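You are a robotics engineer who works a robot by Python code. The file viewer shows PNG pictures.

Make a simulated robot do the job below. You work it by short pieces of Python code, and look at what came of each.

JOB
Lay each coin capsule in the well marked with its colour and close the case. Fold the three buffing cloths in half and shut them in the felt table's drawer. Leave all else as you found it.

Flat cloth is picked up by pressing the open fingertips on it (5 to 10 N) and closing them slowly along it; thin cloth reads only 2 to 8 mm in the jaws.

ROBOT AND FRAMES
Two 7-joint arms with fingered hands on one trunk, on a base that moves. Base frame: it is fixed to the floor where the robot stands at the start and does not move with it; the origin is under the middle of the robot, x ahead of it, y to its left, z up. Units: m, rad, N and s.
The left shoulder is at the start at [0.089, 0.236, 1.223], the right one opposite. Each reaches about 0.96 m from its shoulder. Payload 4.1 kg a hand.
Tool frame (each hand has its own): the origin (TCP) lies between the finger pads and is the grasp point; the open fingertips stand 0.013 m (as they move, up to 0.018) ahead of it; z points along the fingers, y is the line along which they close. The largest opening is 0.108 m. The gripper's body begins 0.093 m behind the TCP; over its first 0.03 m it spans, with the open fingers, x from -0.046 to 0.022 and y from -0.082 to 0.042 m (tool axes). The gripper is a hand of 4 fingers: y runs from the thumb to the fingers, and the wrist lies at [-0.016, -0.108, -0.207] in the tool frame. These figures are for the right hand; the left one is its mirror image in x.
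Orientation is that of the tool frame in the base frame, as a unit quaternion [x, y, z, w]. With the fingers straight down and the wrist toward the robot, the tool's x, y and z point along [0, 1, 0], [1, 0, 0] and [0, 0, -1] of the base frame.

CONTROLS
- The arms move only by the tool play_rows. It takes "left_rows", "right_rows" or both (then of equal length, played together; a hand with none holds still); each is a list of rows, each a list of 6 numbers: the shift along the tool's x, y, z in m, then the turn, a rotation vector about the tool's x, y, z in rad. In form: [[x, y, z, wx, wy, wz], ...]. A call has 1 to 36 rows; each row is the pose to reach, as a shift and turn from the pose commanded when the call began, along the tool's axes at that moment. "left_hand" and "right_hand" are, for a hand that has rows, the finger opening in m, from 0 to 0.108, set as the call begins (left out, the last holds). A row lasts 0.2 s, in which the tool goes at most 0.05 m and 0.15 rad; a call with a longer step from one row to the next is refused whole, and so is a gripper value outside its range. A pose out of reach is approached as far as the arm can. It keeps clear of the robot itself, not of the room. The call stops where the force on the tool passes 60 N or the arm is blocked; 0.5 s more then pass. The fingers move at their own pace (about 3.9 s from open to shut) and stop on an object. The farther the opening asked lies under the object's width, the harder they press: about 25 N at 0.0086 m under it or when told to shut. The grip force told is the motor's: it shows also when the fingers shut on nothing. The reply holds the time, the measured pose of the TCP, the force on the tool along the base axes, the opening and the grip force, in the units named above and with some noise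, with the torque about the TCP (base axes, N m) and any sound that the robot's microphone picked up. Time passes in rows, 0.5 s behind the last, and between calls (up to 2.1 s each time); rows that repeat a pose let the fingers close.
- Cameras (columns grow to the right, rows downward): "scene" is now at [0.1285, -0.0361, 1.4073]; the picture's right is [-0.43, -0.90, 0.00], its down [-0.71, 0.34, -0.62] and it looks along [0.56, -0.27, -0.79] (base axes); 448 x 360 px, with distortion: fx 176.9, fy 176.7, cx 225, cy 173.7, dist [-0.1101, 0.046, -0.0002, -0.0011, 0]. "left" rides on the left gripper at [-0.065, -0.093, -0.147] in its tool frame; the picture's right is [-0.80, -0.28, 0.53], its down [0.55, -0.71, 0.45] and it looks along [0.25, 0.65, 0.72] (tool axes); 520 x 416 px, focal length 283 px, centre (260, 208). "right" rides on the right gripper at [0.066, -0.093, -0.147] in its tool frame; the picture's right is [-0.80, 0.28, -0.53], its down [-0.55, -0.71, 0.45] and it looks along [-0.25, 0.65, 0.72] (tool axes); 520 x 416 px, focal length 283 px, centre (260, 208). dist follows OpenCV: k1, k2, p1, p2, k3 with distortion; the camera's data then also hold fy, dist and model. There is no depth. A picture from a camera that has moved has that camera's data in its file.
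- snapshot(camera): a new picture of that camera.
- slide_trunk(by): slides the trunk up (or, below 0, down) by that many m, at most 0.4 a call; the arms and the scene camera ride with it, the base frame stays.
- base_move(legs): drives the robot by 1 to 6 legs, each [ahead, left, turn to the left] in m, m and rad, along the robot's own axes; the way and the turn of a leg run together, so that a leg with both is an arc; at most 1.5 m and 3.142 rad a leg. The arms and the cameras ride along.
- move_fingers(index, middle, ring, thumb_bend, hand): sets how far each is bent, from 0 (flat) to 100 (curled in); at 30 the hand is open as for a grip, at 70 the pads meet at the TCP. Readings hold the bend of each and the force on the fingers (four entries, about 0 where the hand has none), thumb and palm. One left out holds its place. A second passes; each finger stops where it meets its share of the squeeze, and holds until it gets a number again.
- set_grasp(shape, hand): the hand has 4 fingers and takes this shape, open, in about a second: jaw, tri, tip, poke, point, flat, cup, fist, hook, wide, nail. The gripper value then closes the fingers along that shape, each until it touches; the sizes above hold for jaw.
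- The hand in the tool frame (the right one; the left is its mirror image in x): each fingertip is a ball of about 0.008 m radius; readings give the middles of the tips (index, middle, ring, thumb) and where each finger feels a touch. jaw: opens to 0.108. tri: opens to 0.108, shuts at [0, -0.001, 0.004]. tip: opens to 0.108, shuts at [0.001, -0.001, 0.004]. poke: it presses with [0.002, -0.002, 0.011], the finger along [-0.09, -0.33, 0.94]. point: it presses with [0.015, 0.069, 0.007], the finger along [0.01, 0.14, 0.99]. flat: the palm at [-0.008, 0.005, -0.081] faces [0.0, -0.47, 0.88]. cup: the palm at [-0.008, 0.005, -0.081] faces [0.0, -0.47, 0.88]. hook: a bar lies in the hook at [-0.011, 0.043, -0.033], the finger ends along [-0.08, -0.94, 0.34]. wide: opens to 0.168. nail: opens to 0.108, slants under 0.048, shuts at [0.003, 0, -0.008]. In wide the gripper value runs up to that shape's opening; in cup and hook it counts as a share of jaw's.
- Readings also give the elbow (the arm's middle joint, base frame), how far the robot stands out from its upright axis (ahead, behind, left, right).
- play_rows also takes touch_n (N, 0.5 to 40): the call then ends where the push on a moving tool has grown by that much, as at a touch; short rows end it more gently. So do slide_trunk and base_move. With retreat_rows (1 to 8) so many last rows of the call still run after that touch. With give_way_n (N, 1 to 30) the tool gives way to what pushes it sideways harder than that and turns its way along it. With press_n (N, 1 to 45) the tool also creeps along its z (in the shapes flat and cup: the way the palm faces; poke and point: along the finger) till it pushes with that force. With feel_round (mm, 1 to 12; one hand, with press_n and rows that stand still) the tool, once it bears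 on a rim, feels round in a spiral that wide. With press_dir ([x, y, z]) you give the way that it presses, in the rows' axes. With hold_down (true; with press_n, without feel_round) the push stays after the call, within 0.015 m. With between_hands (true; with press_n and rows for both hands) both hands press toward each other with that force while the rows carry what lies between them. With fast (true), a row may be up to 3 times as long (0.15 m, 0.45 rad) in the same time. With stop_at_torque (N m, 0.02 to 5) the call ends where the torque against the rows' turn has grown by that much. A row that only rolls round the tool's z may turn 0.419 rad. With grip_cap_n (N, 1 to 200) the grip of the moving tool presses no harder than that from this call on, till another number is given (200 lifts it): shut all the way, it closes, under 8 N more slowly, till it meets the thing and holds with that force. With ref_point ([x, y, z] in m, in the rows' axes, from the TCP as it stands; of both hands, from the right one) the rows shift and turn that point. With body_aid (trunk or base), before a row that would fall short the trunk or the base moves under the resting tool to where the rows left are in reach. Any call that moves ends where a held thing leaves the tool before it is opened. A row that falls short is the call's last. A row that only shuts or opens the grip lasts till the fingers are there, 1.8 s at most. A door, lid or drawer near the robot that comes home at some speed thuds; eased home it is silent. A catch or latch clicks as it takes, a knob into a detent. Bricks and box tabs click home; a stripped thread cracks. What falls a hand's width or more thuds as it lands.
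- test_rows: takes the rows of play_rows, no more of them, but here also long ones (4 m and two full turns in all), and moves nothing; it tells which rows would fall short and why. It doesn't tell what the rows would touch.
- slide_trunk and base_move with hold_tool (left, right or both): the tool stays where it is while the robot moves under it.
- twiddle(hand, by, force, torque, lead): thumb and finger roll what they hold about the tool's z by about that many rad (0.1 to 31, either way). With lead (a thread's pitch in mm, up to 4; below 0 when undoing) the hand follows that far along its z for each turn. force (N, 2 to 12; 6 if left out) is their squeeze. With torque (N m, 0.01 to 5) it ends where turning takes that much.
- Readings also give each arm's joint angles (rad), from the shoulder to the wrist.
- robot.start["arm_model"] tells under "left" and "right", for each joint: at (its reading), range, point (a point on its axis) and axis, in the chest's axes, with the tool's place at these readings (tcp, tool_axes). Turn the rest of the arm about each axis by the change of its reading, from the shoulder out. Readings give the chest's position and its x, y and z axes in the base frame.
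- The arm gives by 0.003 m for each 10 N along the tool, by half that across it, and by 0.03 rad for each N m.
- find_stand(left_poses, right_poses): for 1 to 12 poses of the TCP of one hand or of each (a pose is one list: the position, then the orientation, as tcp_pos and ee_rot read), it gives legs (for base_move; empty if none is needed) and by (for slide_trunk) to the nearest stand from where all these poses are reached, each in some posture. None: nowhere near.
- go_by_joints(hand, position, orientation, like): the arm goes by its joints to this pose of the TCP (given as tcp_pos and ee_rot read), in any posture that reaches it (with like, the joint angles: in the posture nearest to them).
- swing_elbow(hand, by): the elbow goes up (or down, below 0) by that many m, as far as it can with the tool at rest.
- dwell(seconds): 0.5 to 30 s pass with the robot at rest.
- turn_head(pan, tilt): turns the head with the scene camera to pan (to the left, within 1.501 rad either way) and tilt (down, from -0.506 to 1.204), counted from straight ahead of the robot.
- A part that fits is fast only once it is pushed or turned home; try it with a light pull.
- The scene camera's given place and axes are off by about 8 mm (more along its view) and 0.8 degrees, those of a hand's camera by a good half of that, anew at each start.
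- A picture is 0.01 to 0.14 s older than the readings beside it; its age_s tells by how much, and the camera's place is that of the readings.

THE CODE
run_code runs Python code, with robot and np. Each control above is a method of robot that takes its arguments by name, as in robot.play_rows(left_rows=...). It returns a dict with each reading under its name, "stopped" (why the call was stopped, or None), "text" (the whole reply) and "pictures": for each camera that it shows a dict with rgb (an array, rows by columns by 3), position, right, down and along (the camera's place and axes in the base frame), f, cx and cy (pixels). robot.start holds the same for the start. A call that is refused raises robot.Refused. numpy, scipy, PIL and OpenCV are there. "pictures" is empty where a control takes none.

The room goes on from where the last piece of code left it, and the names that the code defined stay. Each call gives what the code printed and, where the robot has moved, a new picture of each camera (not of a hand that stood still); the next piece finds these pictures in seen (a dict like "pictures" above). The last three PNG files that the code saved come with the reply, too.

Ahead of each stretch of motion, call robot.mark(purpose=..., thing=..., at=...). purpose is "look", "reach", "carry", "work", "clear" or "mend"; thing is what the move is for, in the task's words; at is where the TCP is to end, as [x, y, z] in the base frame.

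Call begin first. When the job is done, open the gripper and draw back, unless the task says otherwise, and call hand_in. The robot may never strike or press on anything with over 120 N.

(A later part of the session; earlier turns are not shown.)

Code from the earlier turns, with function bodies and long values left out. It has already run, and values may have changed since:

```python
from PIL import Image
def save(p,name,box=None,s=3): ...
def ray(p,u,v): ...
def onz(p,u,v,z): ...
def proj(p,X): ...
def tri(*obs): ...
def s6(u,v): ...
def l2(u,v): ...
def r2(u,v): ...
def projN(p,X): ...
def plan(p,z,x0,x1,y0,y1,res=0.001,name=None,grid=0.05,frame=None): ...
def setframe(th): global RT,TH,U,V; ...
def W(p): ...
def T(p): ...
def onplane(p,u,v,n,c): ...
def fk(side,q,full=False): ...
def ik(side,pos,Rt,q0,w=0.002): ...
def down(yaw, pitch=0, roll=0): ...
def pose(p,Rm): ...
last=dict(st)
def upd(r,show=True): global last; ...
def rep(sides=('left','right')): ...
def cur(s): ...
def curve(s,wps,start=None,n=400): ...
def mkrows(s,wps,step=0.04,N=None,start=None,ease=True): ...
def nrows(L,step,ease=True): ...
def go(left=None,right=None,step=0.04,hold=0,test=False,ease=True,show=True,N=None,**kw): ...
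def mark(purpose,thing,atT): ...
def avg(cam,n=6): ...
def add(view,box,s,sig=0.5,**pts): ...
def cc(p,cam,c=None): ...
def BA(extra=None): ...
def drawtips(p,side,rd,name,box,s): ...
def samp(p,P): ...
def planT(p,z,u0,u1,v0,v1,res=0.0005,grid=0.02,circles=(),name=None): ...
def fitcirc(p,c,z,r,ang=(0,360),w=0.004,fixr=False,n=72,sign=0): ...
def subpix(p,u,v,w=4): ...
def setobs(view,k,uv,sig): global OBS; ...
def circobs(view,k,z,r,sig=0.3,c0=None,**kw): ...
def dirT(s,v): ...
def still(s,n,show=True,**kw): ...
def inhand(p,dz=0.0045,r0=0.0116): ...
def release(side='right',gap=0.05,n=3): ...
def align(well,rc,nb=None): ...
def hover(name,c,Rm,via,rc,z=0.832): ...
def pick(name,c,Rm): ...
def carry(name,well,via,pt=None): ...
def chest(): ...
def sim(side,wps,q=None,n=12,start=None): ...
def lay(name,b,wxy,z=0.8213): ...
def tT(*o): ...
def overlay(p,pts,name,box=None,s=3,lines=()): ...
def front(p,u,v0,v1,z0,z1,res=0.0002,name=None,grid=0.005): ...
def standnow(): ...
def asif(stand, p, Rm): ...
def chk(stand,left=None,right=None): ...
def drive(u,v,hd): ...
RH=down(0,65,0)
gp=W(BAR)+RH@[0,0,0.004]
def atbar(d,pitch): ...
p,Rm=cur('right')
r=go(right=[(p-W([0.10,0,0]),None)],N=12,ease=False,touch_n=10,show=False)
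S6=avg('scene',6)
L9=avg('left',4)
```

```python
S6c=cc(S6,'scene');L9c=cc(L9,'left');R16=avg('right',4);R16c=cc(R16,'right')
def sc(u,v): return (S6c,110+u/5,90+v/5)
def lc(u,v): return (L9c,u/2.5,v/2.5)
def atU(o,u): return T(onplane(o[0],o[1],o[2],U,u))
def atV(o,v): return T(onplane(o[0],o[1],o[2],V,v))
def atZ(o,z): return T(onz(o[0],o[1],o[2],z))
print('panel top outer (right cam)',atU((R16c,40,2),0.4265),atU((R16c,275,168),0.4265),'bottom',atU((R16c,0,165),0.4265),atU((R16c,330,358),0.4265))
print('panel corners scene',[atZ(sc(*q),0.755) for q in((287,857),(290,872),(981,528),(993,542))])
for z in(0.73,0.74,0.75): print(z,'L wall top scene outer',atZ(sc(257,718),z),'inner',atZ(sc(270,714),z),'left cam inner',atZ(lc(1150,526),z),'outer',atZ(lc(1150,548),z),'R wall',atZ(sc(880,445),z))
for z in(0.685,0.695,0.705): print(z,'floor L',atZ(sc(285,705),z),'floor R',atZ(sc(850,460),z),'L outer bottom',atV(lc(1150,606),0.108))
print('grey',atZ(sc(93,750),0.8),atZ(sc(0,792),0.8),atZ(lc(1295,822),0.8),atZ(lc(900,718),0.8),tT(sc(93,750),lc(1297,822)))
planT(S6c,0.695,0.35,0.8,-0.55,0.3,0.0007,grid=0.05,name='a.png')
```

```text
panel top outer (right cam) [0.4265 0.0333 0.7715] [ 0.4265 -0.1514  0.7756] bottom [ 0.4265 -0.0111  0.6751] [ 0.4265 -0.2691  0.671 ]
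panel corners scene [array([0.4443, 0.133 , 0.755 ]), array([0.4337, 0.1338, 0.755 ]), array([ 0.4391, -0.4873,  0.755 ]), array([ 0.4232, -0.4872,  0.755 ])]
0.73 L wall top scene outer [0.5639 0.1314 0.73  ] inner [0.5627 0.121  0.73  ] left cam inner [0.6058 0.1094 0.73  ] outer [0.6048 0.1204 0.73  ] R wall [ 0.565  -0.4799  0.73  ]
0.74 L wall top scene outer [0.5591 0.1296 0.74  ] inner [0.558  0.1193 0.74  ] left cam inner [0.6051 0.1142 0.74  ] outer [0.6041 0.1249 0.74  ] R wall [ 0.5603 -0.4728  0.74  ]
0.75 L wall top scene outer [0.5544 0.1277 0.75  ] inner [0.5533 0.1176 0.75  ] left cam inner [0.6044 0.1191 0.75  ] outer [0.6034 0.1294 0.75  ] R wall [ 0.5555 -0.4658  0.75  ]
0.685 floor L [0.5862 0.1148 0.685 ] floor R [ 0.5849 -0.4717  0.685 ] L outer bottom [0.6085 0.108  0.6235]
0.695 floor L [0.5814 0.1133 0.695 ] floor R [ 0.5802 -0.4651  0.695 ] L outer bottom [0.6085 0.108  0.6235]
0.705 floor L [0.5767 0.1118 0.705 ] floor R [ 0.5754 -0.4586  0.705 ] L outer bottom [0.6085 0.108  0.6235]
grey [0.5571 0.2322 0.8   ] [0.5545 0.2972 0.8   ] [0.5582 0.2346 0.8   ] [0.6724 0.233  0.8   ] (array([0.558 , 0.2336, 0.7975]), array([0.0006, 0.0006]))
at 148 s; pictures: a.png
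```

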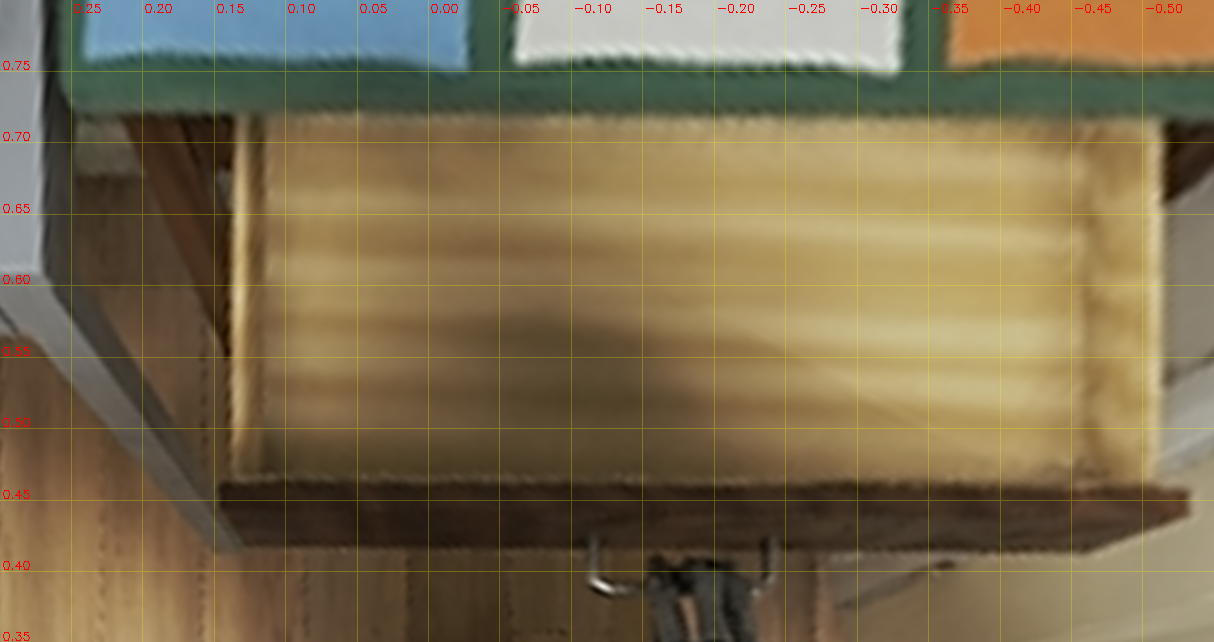

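```python
p,Rm=cur('right')
YB=-1.7;PJ=1.2
Lp=np.array([0.8065,0.18,0.0]);Rp_=np.array([0.8015,-0.008,0.0])
w1=[(p-Rm@[0,0,0.04],None),(W([0.36,-0.165,0.80]),down(0,63)),(W([0.42,-0.155,0.85]),down(0,60)),(W([0.57,-0.12,0.855]),down(0,52))]
w2=[(W([0.72,-0.05,0.865]),down(0,28)),(W(Rp_+[0,0,0.845]),down(YB,PJ))]
go(right=w1+w2,test=True)
for x in sim('right',w1+w2,n=14): print(x[0].round(2),round(x[1],4),x[2],x[3])
wl=[(W(Lp+[0,0,0.845]),down(YB,PJ))]
for x in sim('left',wl,n=4): print(x[0].round(2),round(x[1],4),x[2],x[3])
go(right=w1+w2,left=wl,test=True);
```

```text
19 rows; every row is in reach
right fingertips at the last pose, as now bent (base frame): [[0.795, -0.112, 0.844], [0.787, -0.133, 0.846], [0.791, -0.15, 0.849], [0.787, -0.12, 0.846]]
[-0.5   0.69 -0.96  1.64 -2.18 -1.34  2.48] 0.0 [ 0.0151 -0.4144  0.9377] [ 0.1194 -0.1835  0.7219]
[-0.55  0.76 -0.95  1.82 -2.14 -1.27  2.37] 0.0 [ 0.0032 -0.4324  0.9603] [ 0.12   -0.1822  0.7745]
[-0.56  0.79 -0.92  1.99 -2.06 -1.17  2.26] 0.0 [ 0.0039 -0.4428  0.9697] [ 0.1428 -0.179   0.8225]
[-0.52  0.78 -0.89  2.1  -1.93 -1.06  2.12] 0.0 [ 0.0162 -0.4407  0.9596] [ 0.1827 -0.1721  0.857 ]
[-0.45  0.72 -0.85  2.13 -1.78 -0.95  1.97] 0.0 [ 0.0381 -0.4271  0.9356] [ 0.2295 -0.1626  0.8762]
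[-0.36  0.65 -0.82  2.12 -1.62 -0.88  1.84] 0.0 [ 0.0685 -0.4084  0.9088] [ 0.2779 -0.1523  0.8839]
[-0.25  0.57 -0.81  2.09 -1.44 -0.85  1.68] 0.0 [ 0.106  -0.388   0.8852] [ 0.3266 -0.1402  0.8929]
[-0.12  0.51 -0.82  2.08 -1.19 -0.89  1.46] 0.0 [ 0.1553 -0.3683  0.8675] [ 0.3759 -0.1242  0.9132]
[ 0.03  0.45 -0.84  2.07 -0.92 -1.01  1.26] 0.0 [ 0.2165 -0.3478  0.8586] [ 0.4273 -0.1041  0.9427]
[ 0.19  0.39 -0.84  2.04 -0.66 -1.16  1.1 ] 0.0 [ 0.2813 -0.3222  0.8603] [ 0.4833 -0.082   0.9754]
[ 0.33  0.33 -0.81  1.97 -0.43 -1.28  1.01] 0.0 [ 0.3359 -0.2957  0.8706] [ 0.5384 -0.0626  1.0015]
[ 0.45  0.28 -0.76  1.87 -0.24 -1.38  0.95] 0.0 [ 0.3794 -0.27    0.8856] [ 0.5908 -0.0463  1.0217]
[ 0.55  0.23 -0.71  1.74 -0.08 -1.46  0.91] 0.0 [ 0.4158 -0.2449  0.9041] [ 0.641  -0.0322  1.0381]
[ 0.65  0.18 -0.66  1.6   0.06 -1.52  0.87] 0.0 [ 0.4461 -0.2214  0.9249] [ 0.6884 -0.0209  1.0496]
[ 1.03  1.2  -1.31  2.14  0.86 -0.8   0.77] 0.0 [0.4312 0.5806 1.1838] [0.6386 0.3149 1.1226]
[ 0.99  1.07 -1.29  2.05  0.69 -0.93  1.01] 0.0 [0.4549 0.5533 1.1445] [0.6534 0.2788 1.0983]
[ 0.97  0.93 -1.28  1.93  0.58 -1.06  1.2 ] 0.0 [0.4775 0.5183 1.1107] [0.6718 0.2401 1.074 ]
[ 0.97  0.78 -1.28  1.79  0.5  -1.18  1.36] 0.0 [0.4981 0.4762 1.0829] [0.6945 0.1995 1.0497]
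19 rows; every row is in reach
left fingertips at the last pose, as now bent (base frame): [[0.883, 0.042, 0.843], [0.887, 0.06, 0.843], [0.89, 0.078, 0.847], [0.765, 0.079, 0.843]]
right fingertips at the last pose, as now bent (base frame): [[0.795, -0.112, 0.844], [0.787, -0.133, 0.846], [0.791, -0.15, 0.849], [0.787, -0.12, 0.846]]
at 148 s; pictures: scene
```

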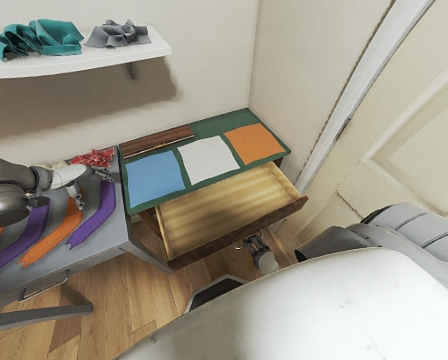

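```python
mark('clear','drawer handle',[0.358,-0.167,0.725])
p,Rm=cur('right')
upd(robot.play_rows(right_rows=[[0,0,0,0,0,0]]*4+[[0,0,-0.008,0,0,0],[0,0,-0.025,0,0,0]],right_hand=0.03),False);rep(['right']);print(last['right_finger forces'])
mark('reach','blue buffing cloth',Rp_+[0,0,0.812])
w1=[(p-Rm@[0,0,0.042],None),(W([0.365,-0.16,0.795]),down(0,64)),(W([0.42,-0.15,0.845]),down(0,62)),(W([0.57,-0.12,0.855]),down(0,52))]
go(right=w1+w2,left=wl,right_hand=0.064,left_hand=0.064,step=0.035,hold=1)
print(last['right_fingertips'],last['left_fingertips'])
```

```text
t 152.5 stopped: None
  right T [ 0.3694 -0.1661  0.7198] yaw -0.0 z [ 0.906  0.001 -0.423] F [ 0.6 -1.8 -0.1] gap 0.0306 grip 0.1 elbowT [ 0.028 -0.41   0.927] q [-0.46  0.67 -0.96  1.59 -2.17 -1.34  2.49]
[0.0, 0.0, 0.0, 0.1, 0.0, 0.1]
t 157.9 stopped: None
  left T [0.8072 0.1803 0.8459] yaw -1.6 z [ 0.02   0.001 -1.   ] F [1.4 0.  0.4] gap 0.0635 grip 0.2 elbowT [0.497 0.478 1.083] q [ 0.97  0.79 -1.27  1.81  0.5  -1.19  1.36]
  right T [ 0.8021 -0.0094  0.8444] yaw -1.8 z [ 0.021  0.003 -1.   ] F [-0.6 -1.6  1.2] gap 0.0623 grip 0.1 elbowT [ 0.449 -0.232  0.927] q [ 0.66  0.21 -0.69  1.63  0.08 -1.53  0.9 ]
[[0.0078, 0.0397, 0.0047], [-0.0096, 0.0397, 0.0049], [-0.0277, 0.0396, 0.0007], [-0.0036, -0.0404, 0.0026]] [[-0.008, 0.0403, 0.0037], [0.0098, 0.0397, 0.0043], [0.0279, 0.0397, 0.0002], [0.0039, -0.0401, 0.0028]]
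at 158 s; pictures: scene, right, left
```

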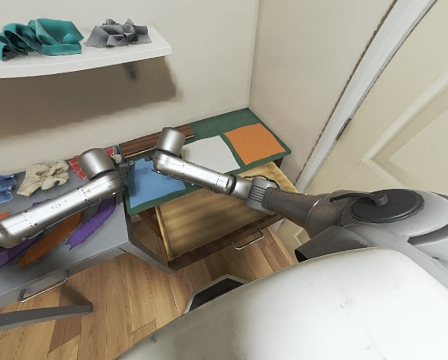

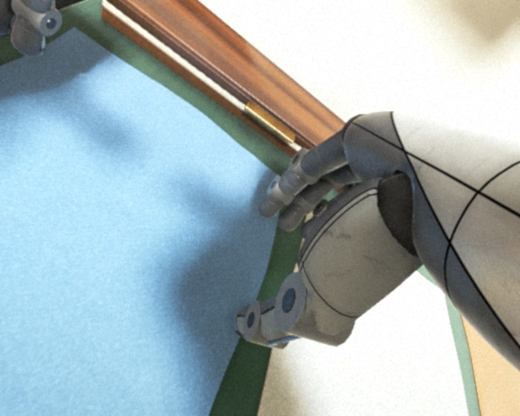

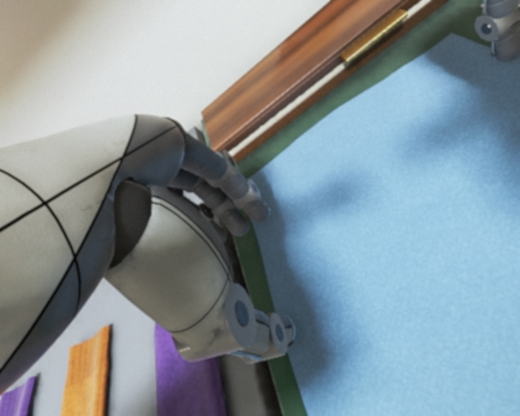

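```python
def both(n,**kw): return upd(robot.play_rows(left_rows=[[0.0]*6]*n,right_rows=[[0.0]*6]*n,**kw),False)
def ff():
    for s in('left','right'): print('  ',s,'fingers',last[s+'_finger forces'],'tips',[last[s+'_fingertips'][i] for i in(0,1,3)])
go(left=[(W(Lp+[0,0,0.816]),down(YB,PJ))],right=[(W(Rp_+[0,0,0.816]),down(YB,PJ))],step=0.018,show=False)
both(5,press_n=7);rep();ff()
```

```text
t 160.8 stopped: None
  left T [0.8068 0.179  0.8134] yaw -1.6 z [ 0.017  0.001 -1.   ] F [2.  0.5 8.1] gap 0.0653 grip 0.0 elbowT [0.494 0.47  1.067] q [ 0.94  0.76 -1.3   1.74  0.45 -1.14  1.37]
  right T [ 0.8011 -0.008   0.8133] yaw -1.9 z [ 0.013 -0.006 -1.   ] F [-0.9  1.1  6.4] gap 0.0644 grip 0.0 elbowT [ 0.441 -0.229  0.92 ] q [ 0.63  0.2  -0.72  1.57  0.05 -1.46  0.92]
   left fingers [0.0, 0.0, 0.0, 0.0, 1.6, 0.0] tips [[-0.009, 0.0397, 0.0037], [0.0098, 0.0397, 0.0043], [0.0039, -0.0401, 0.0028]]
   right fingers [0.1, 0.0, 0.0, 0.0, 0.0, 0.0] tips [[0.0078, 0.0397, 0.0047], [-0.0091, 0.0395, 0.0042], [-0.0036, -0.0404, 0.0026]]
at 161 s; pictures: scene, right, left
```

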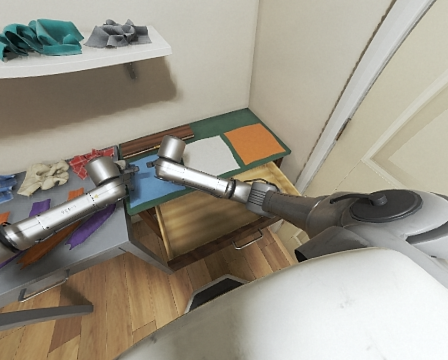

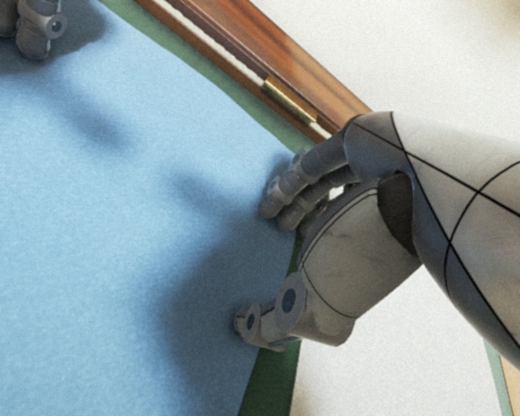

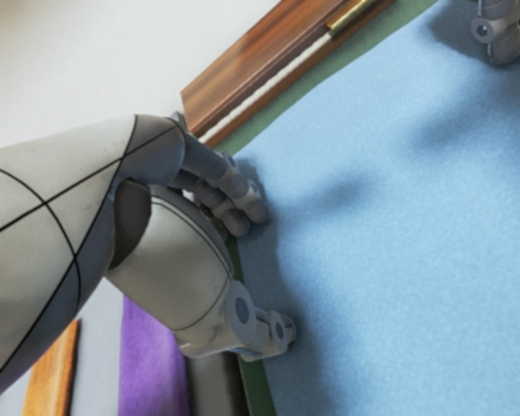

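```python
print(T(last['left_moment']),T(last['right_moment']))
mark('work','fold the blue buffing cloth',[0.80,-0.008,0.92])
both(12,press_n=7,left_hand=0.0,right_hand=0.0,grip_cap_n=20);rep();ff()
save(avg('right',3),'a.png',None,2);save(avg('left',3),'b.png',None,2)
```

```text
[-0.2037  0.4958  0.12  ] [-0.1868  0.0334 -0.16  ]
t 166.3 stopped: None
  left T [0.8065 0.1789 0.8126] yaw -1.6 z [ 0.024 -0.003 -1.   ] F [-1.8 -0.3  7.2] gap 0.0011 grip 19.7 elbowT [0.492 0.471 1.065] q [ 0.93  0.76 -1.3   1.74  0.44 -1.13  1.38]
  right T [ 0.8006 -0.0077  0.8125] yaw -1.8 z [ 0.02  -0.002 -1.   ] F [-2.1  0.8  6.8] gap 0.0 grip 20.2 elbowT [ 0.439 -0.23   0.919] q [ 0.63  0.2  -0.71  1.57  0.05 -1.45  0.92]
   left fingers [0.0, 0.0, 0.0, 0.1, 0.0, 0.0] tips [[-0.0085, 0.0005, 0.0044], [0.0106, 0.0037, 0.001], [-0.0013, -0.0076, -0.0002]]
   right fingers [0.0, 0.0, 0.0, 0.0, 0.1, 0.0] tips [[0.0091, -0.0014, 0.0035], [-0.0112, -0.0045, 0.0006], [0.0007, -0.0072, 0.0002]]
at 166 s; pictures: scene, right, left, a.png, b.png
```

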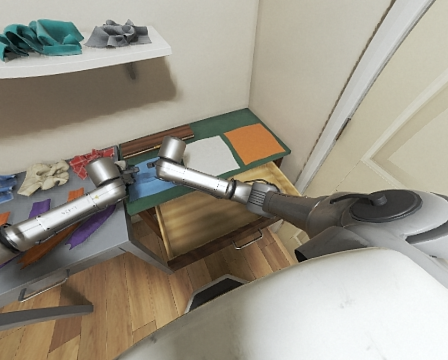

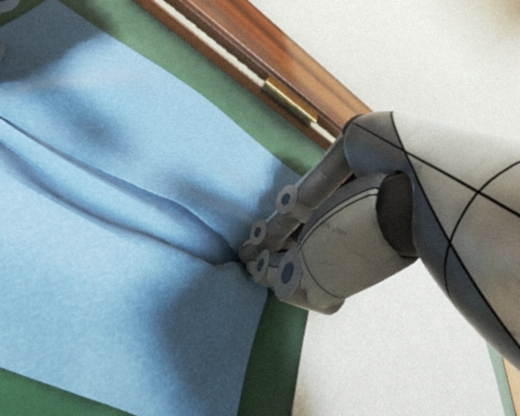

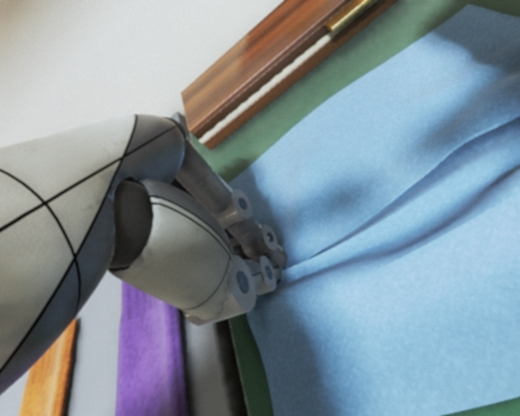

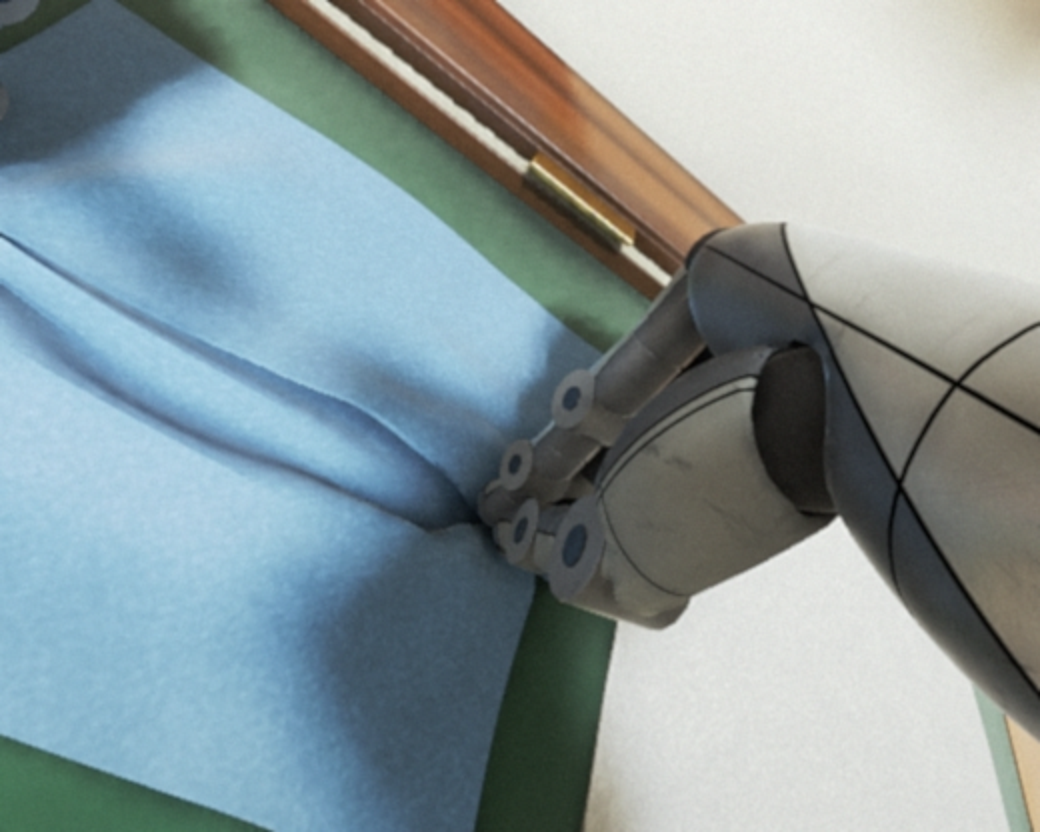

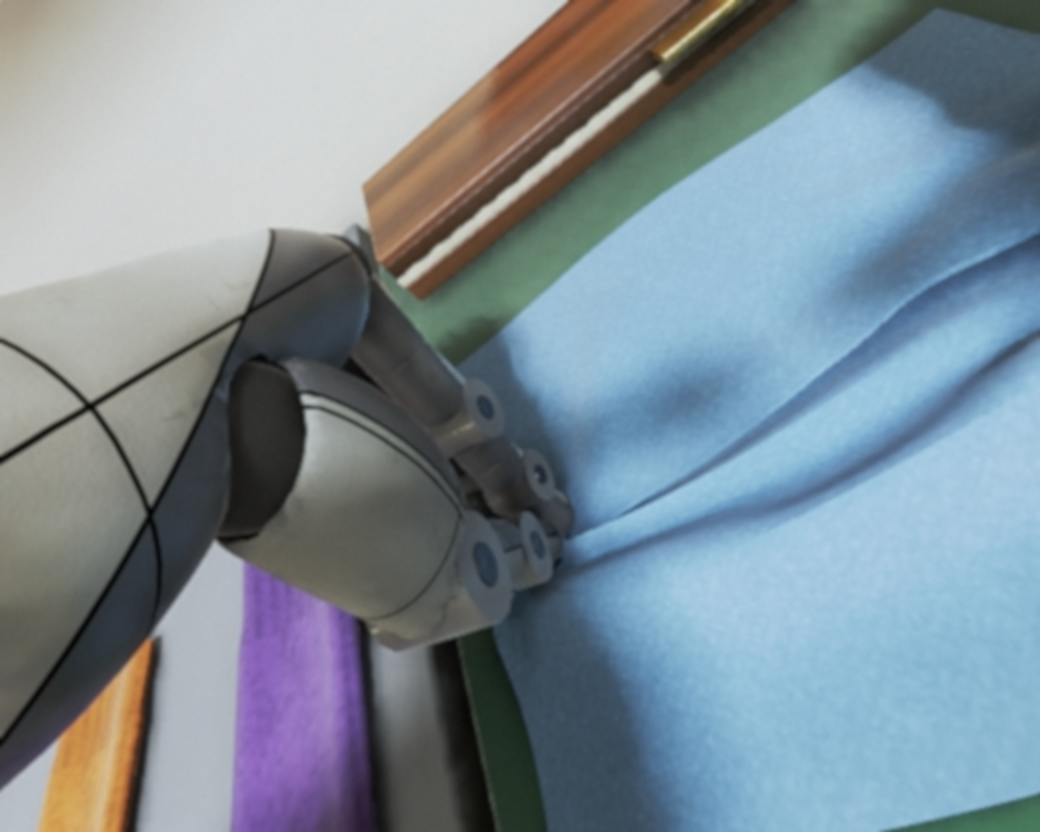

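```python
pl,pr=cc(avg('left',3),'left'),cc(avg('right',3),'right')
a=planT(pl,0.8022,0.65,0.96,-0.07,0.25,0.0005,grid=0.02);b=planT(pr,0.8022,0.65,0.96,-0.07,0.25,0.0005,grid=0.02)
Image.fromarray(np.hstack([a,b])).save('a.png')
planT(cc(avg('scene',4),'scene'),0.8022,0.62,0.98,-0.1,0.26,0.0005,grid=0.02,name='b.png');
```

```text
at 166 s; pictures: a.png, b.png
```

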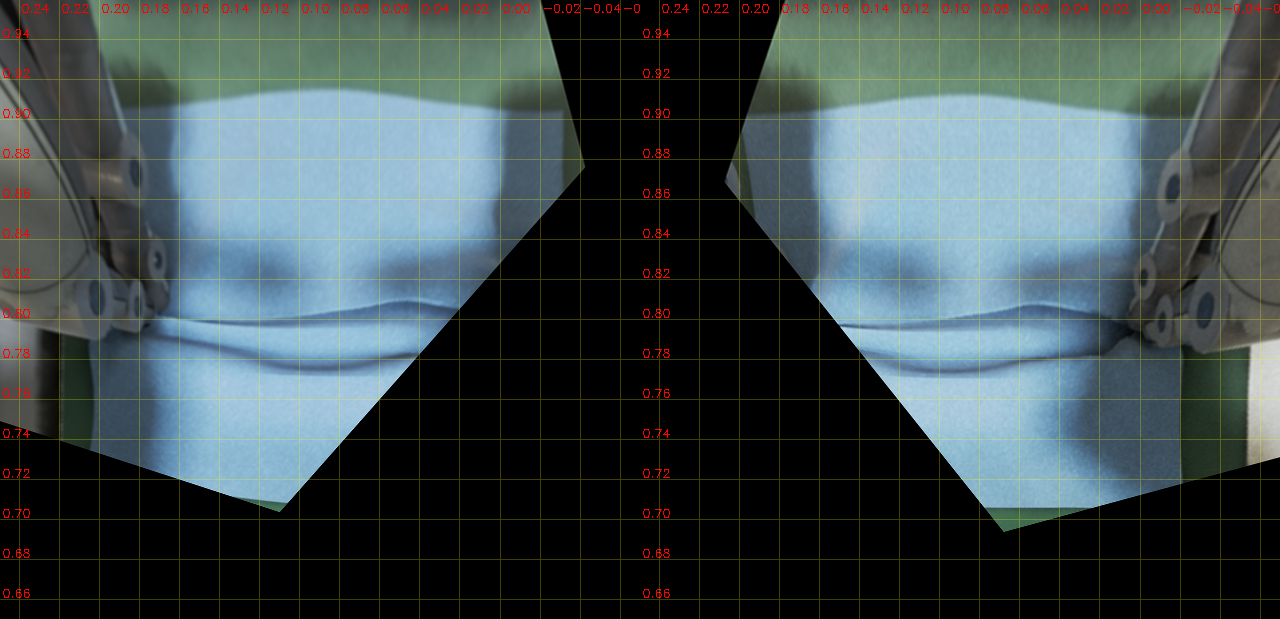

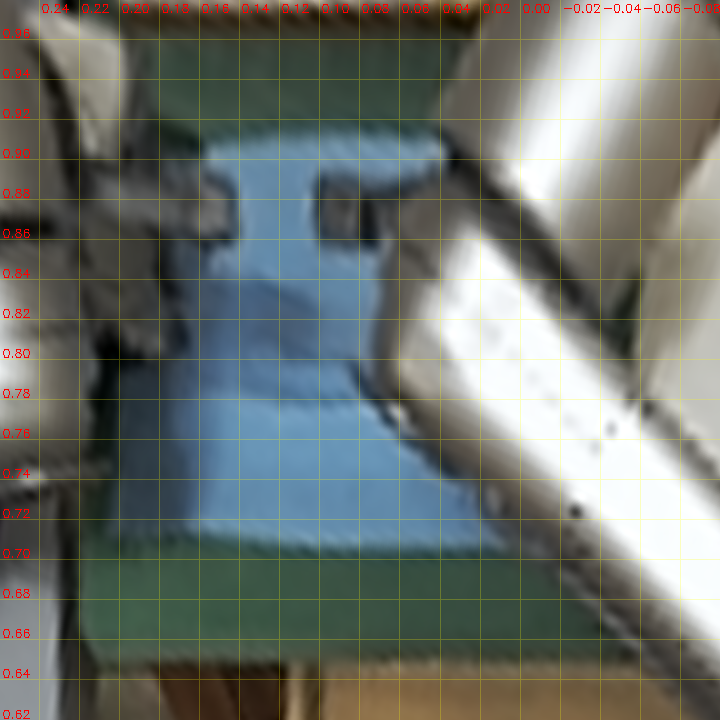

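```python
def tp(s): return T(cur(s)[0])
l,r_=tp('left'),tp('right')
go(left=[(W(l+[0,0,0.03]),None),(W(l+[-0.004,0,0.115]),None)],right=[(W(r_+[0,0,0.03]),None),(W(r_+[0,0,0.115]),None)],step=0.014);ff()
save(avg('right',3),'a.png',None,2);save(avg('left',3),'b.png',None,2);save(avg('scene',4),'c.png',(100,120,220,240),8)
```

```text
t 167.5 stopped: stopped in row 4 (left hand): the held thing left the tool; the commanded pose is now the measured one
  left T [0.8069 0.1794 0.8496] yaw -1.6 z [ 0.024 -0.003 -1.   ] F [0.9 0.5 0.6] gap 0.0005 grip 17.3 elbowT [0.497 0.479 1.084] q [ 0.97  0.79 -1.26  1.82  0.5  -1.2   1.36]
  right T [ 0.8016 -0.0083  0.8487] yaw -1.8 z [ 0.017 -0.005 -1.   ] F [ 0.5 -0.8 -0.7] gap 0.0 grip 20.0 elbowT [ 0.454 -0.235  0.932] q [ 0.67  0.22 -0.71  1.64  0.09 -1.54  0.92]
   left fingers [0.0, 0.0, 0.0, 0.1, 0.0, 0.1] tips [[-0.0104, -0.001, 0.0032], [0.0113, 0.0032, 0.0015], [-0.0019, -0.005, -0.0006]]
   right fingers [0.0, 0.0, 0.0, 0.1, 0.0, 0.0] tips [[0.0105, -0.0012, 0.0028], [-0.0104, -0.0052, 0.001], [0.0022, -0.0053, 0.0008]]
at 168 s; pictures: scene, right, left, a.png, b.png, c.png
```

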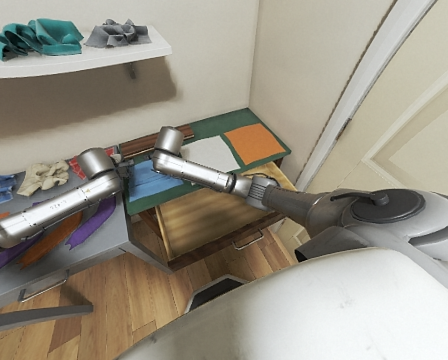

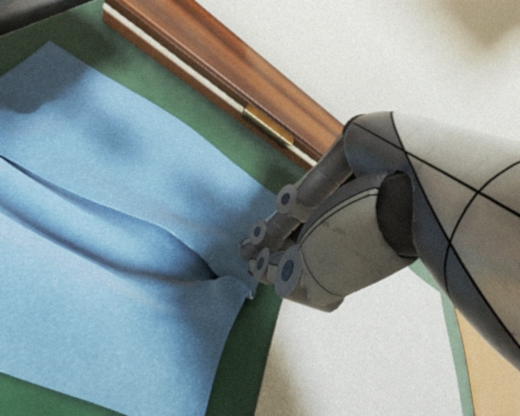

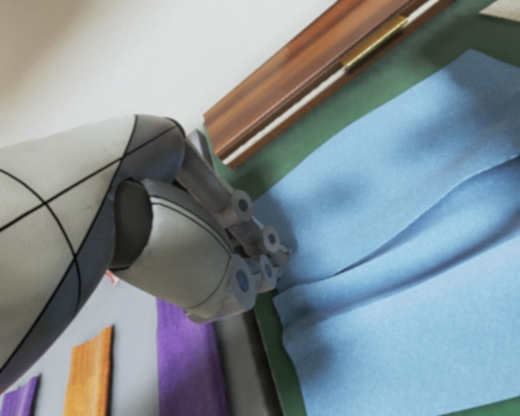

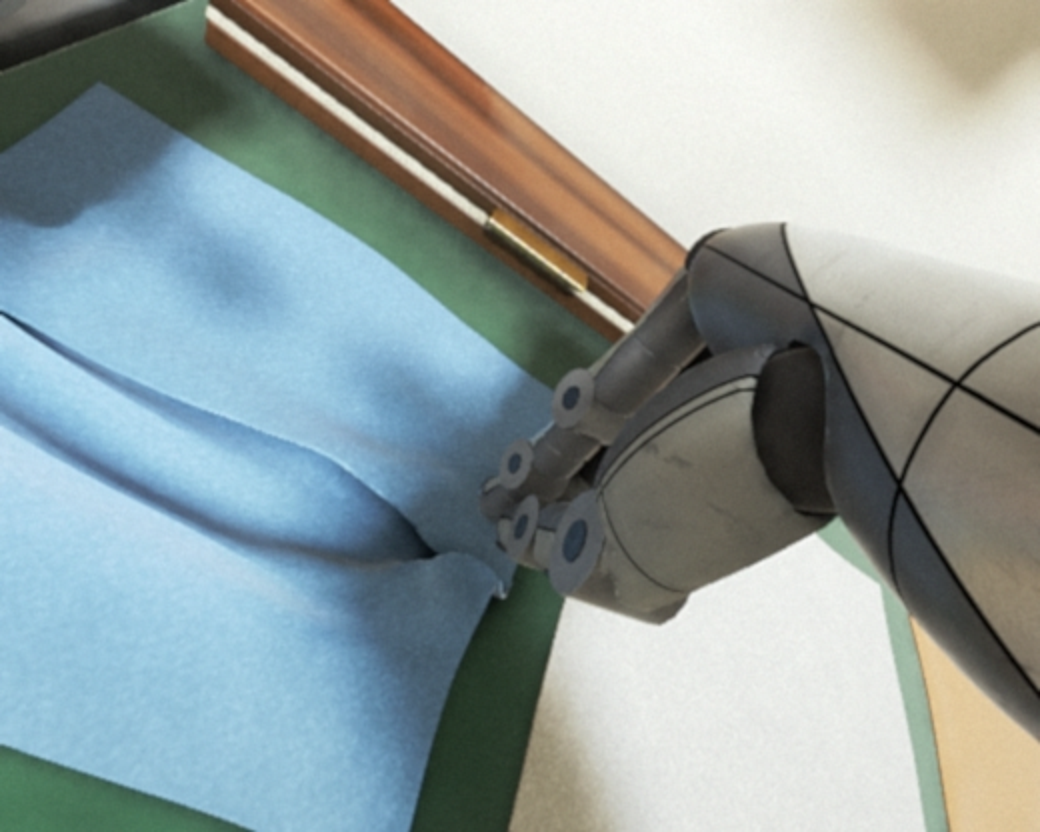

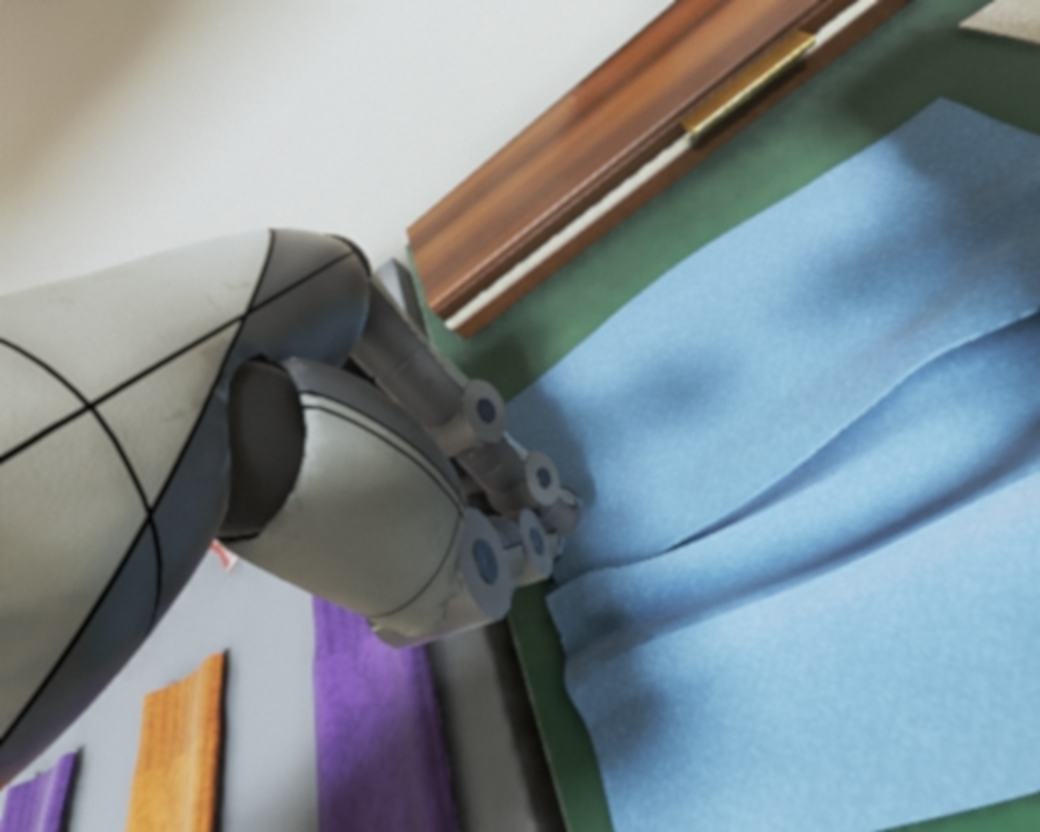

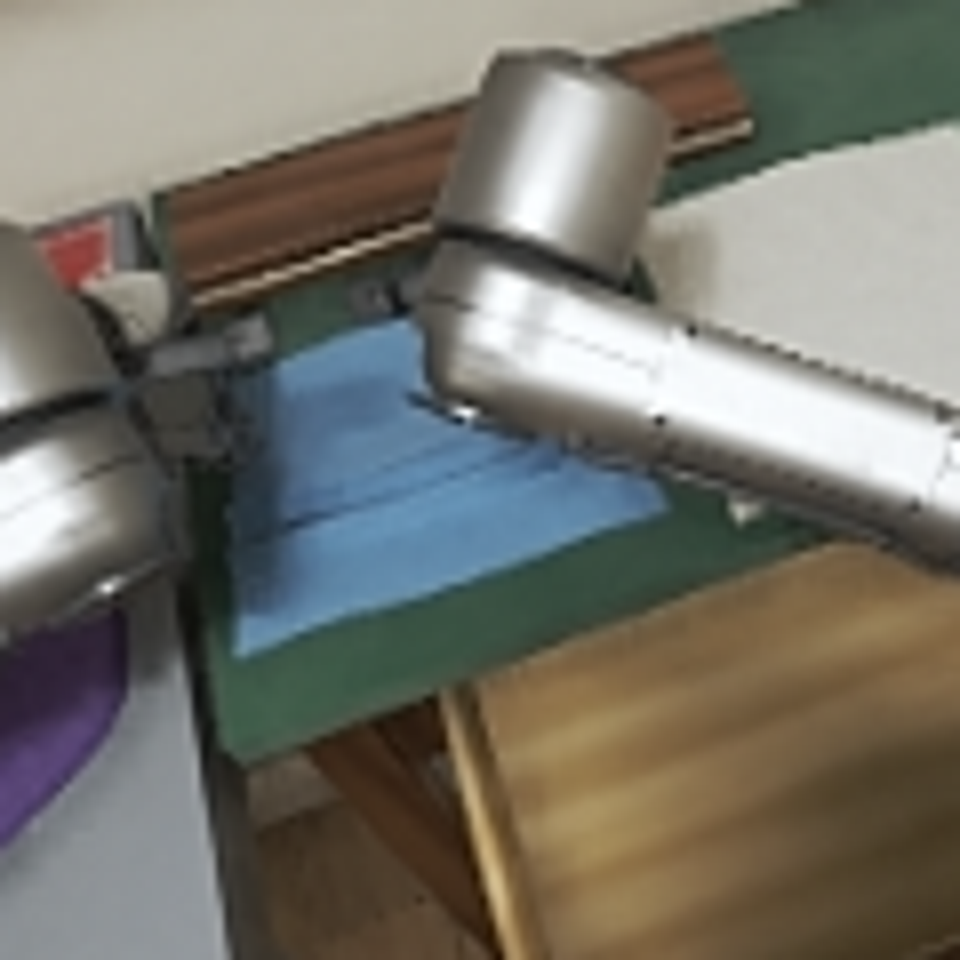

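```python
pl,pr=cc(avg('left',5),'left'),cc(avg('right',5),'right')
a=planT(pl,0.8022,0.65,0.96,-0.07,0.25,0.0005,grid=0.02);b=planT(pr,0.8022,0.65,0.96,-0.07,0.25,0.0005,grid=0.02)
Image.fromarray(np.hstack([a,b])).save('a.png')
save(pr,'b.png',(150,210,290,330),8);save(pl,'c.png',(240,230,380,350),8)
```

```text
at 168 s; pictures: a.png, b.png, c.png
```

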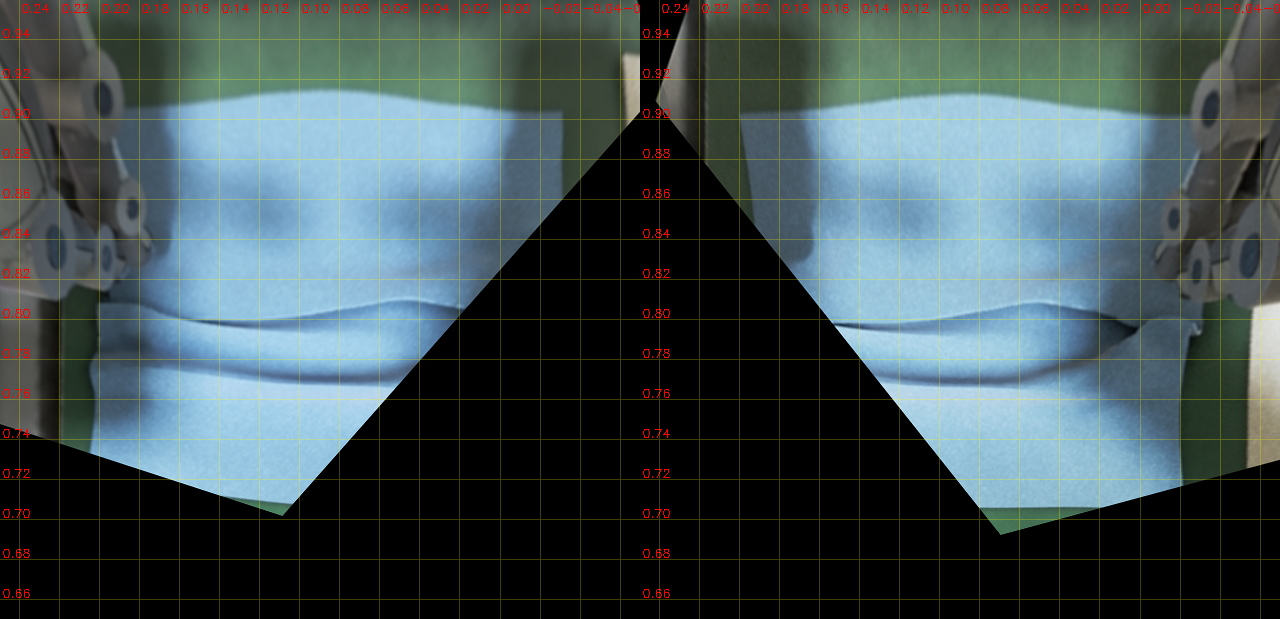

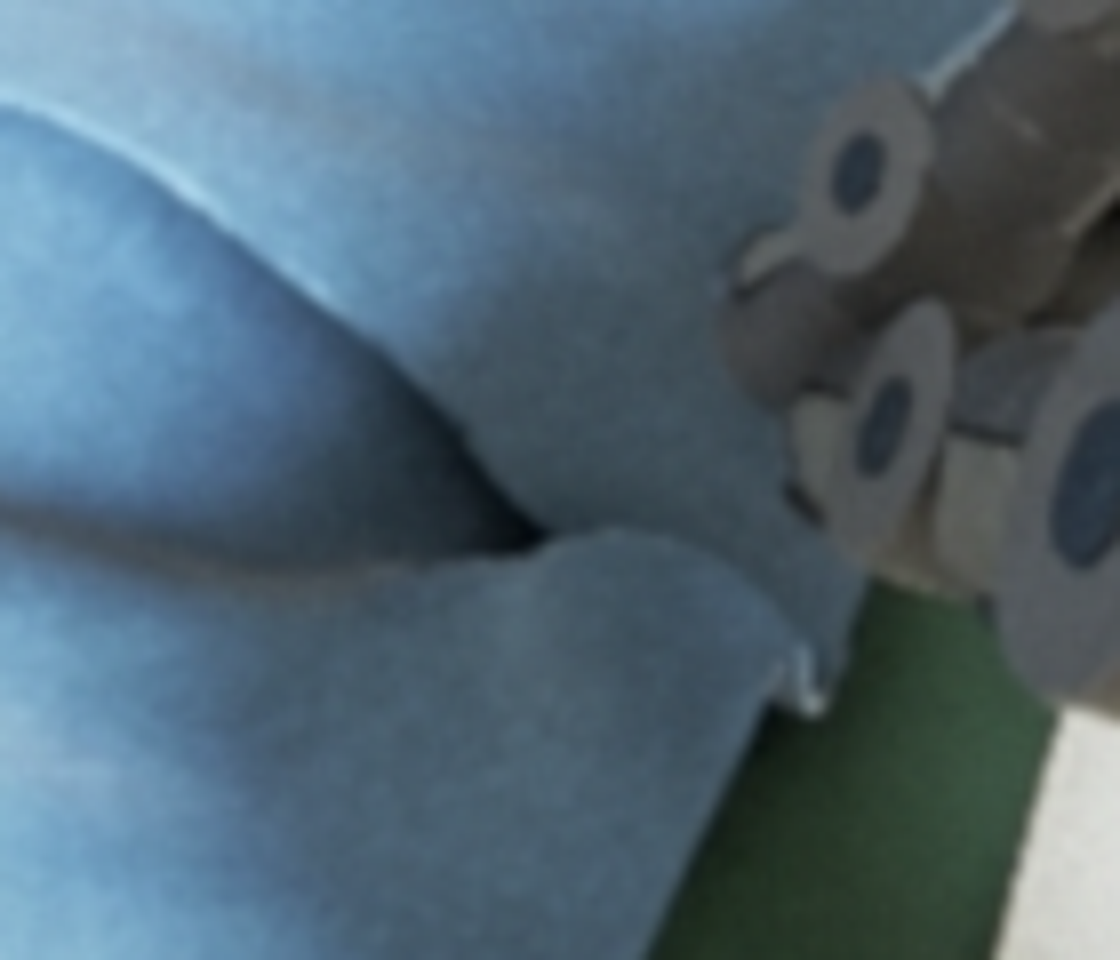

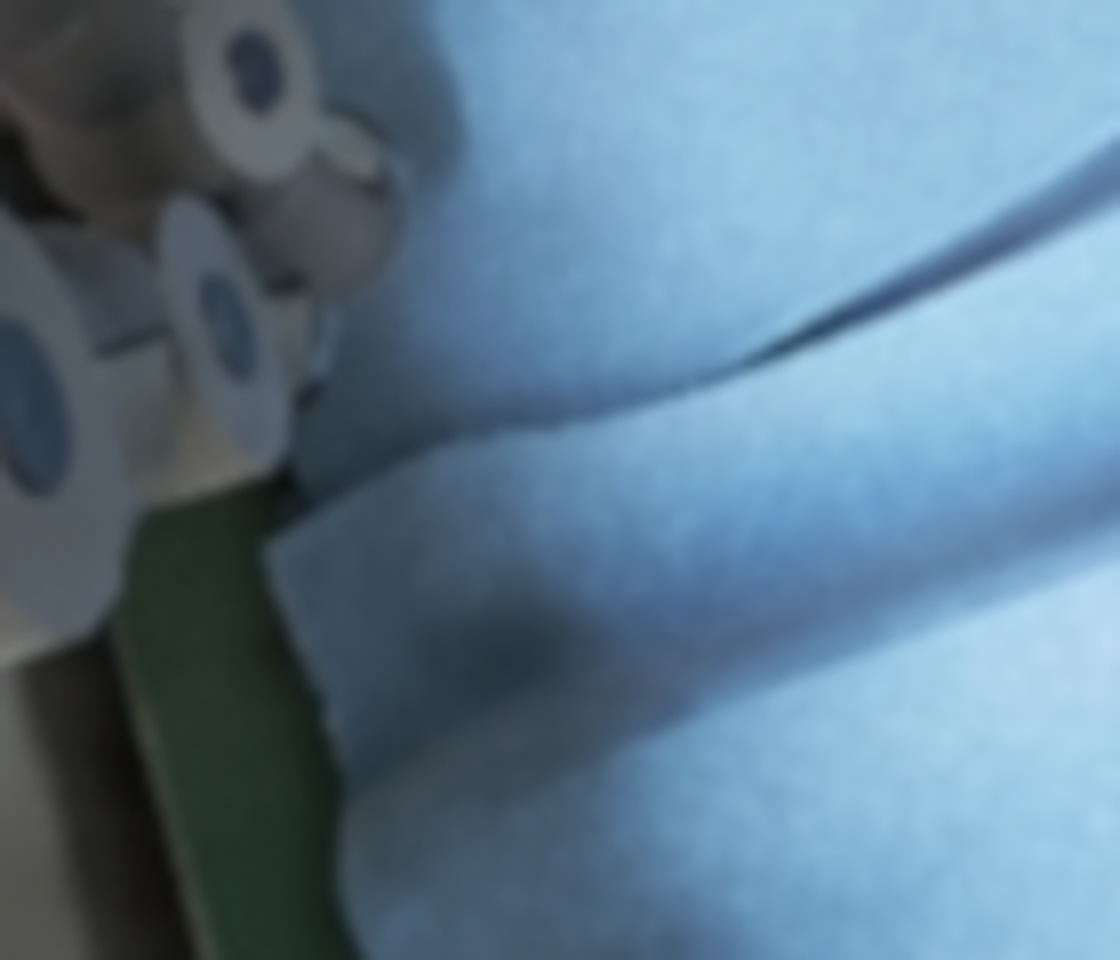

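```python
mark('mend','blue buffing cloth',[0.802,-0.005,0.812])
upd(robot.set_grasp(shape='tip',hand='left'),False)
Lq=np.array([0.805,0.178,0]);Rq=np.array([0.802,-0.005,0])
go(left=[(W(Lq+[0,0,0.845]),down(YB,0.6))],right=[(W(Rq+[0,0,0.845]),down(YB,1.2))],N=2,hold=6,left_hand=0.05,right_hand=0.05,grip_cap_n=5,show=False);print(last['left_finger_gap'],last['right_finger_gap'])
go(left=[(W(Lq+[0,0,0.817]),down(YB,0.6))],right=[(W(Rq+[0,0,0.817]),down(YB,1.2))],step=0.018,show=False)
both(5,press_n=6);rep();ff()
both(12,press_n=6,left_hand=0.0,right_hand=0.0,grip_cap_n=5);rep();ff()
save(avg('right',3),'a.png',(130,170,350,350),5);save(avg('left',3),'b.png',(170,170,390,350),5)
```

```text
0.0511 0.0504
t 173.1 stopped: None
  left T [0.8044 0.1779 0.814 ] yaw -1.7 z [ 0.014  0.001 -1.   ] F [1.2 0.9 2.9] gap 0.0504 grip 0.0 elbowT [0.492 0.471 1.063] q [ 0.92  0.76 -1.28  1.75  0.45 -1.16  1.36]
  right T [ 0.8024 -0.0048  0.8137] yaw -1.8 z [ 0.021  0.003 -1.   ] F [ 0.9 -2.4  6.9] gap 0.0502 grip 0.1 elbowT [ 0.442 -0.233  0.922] q [ 0.64  0.21 -0.73  1.57  0.06 -1.45  0.94]
   left fingers [0.1, 0.0, 0.1, 0.0, 0.0, 0.0] tips [[0.0, 0.0334, 0.004], [0.01, -0.0046, -0.0506], [0.0028, -0.0328, 0.0036]]
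   right fingers [0.0, 0.0, 0.0, 0.0, 0.0, 0.0] tips [[0.0087, 0.0328, 0.0042], [-0.0098, 0.0316, 0.0034], [-0.0024, -0.0328, 0.0035]]
t 178.4 stopped: None
  left T [0.8044 0.1781 0.8131] yaw -1.8 z [ 0.009 -0.002 -1.   ] F [-1.8  0.4  5.8] gap 0.0041 grip 4.6 elbowT [0.492 0.47  1.063] q [ 0.92  0.75 -1.28  1.75  0.46 -1.15  1.36]
  right T [ 0.8025 -0.004   0.814 ] yaw -1.7 z [ 0.027  0.006 -1.   ] F [-0.4 -1.3  6. ] gap 0.0007 grip 5.0 elbowT [ 0.442 -0.233  0.922] q [ 0.64  0.21 -0.73  1.57  0.06 -1.44  0.94]
   left fingers [0.0, 0.0, 0.0, 0.0, 0.1, 0.0] tips [[-0.0022, 0.0044, 0.0029], [0.01, -0.0033, -0.0621], [0.0004, -0.0124, 0.003]]
   right fingers [0.0, 0.0, 0.0, 0.0, 0.0, 0.0] tips [[0.0073, -0.0033, 0.0032], [-0.0097, 0.0009, 0.0039], [-0.001, -0.018, 0.0025]]
at 178 s; pictures: scene, right, left, a.png, b.png
```

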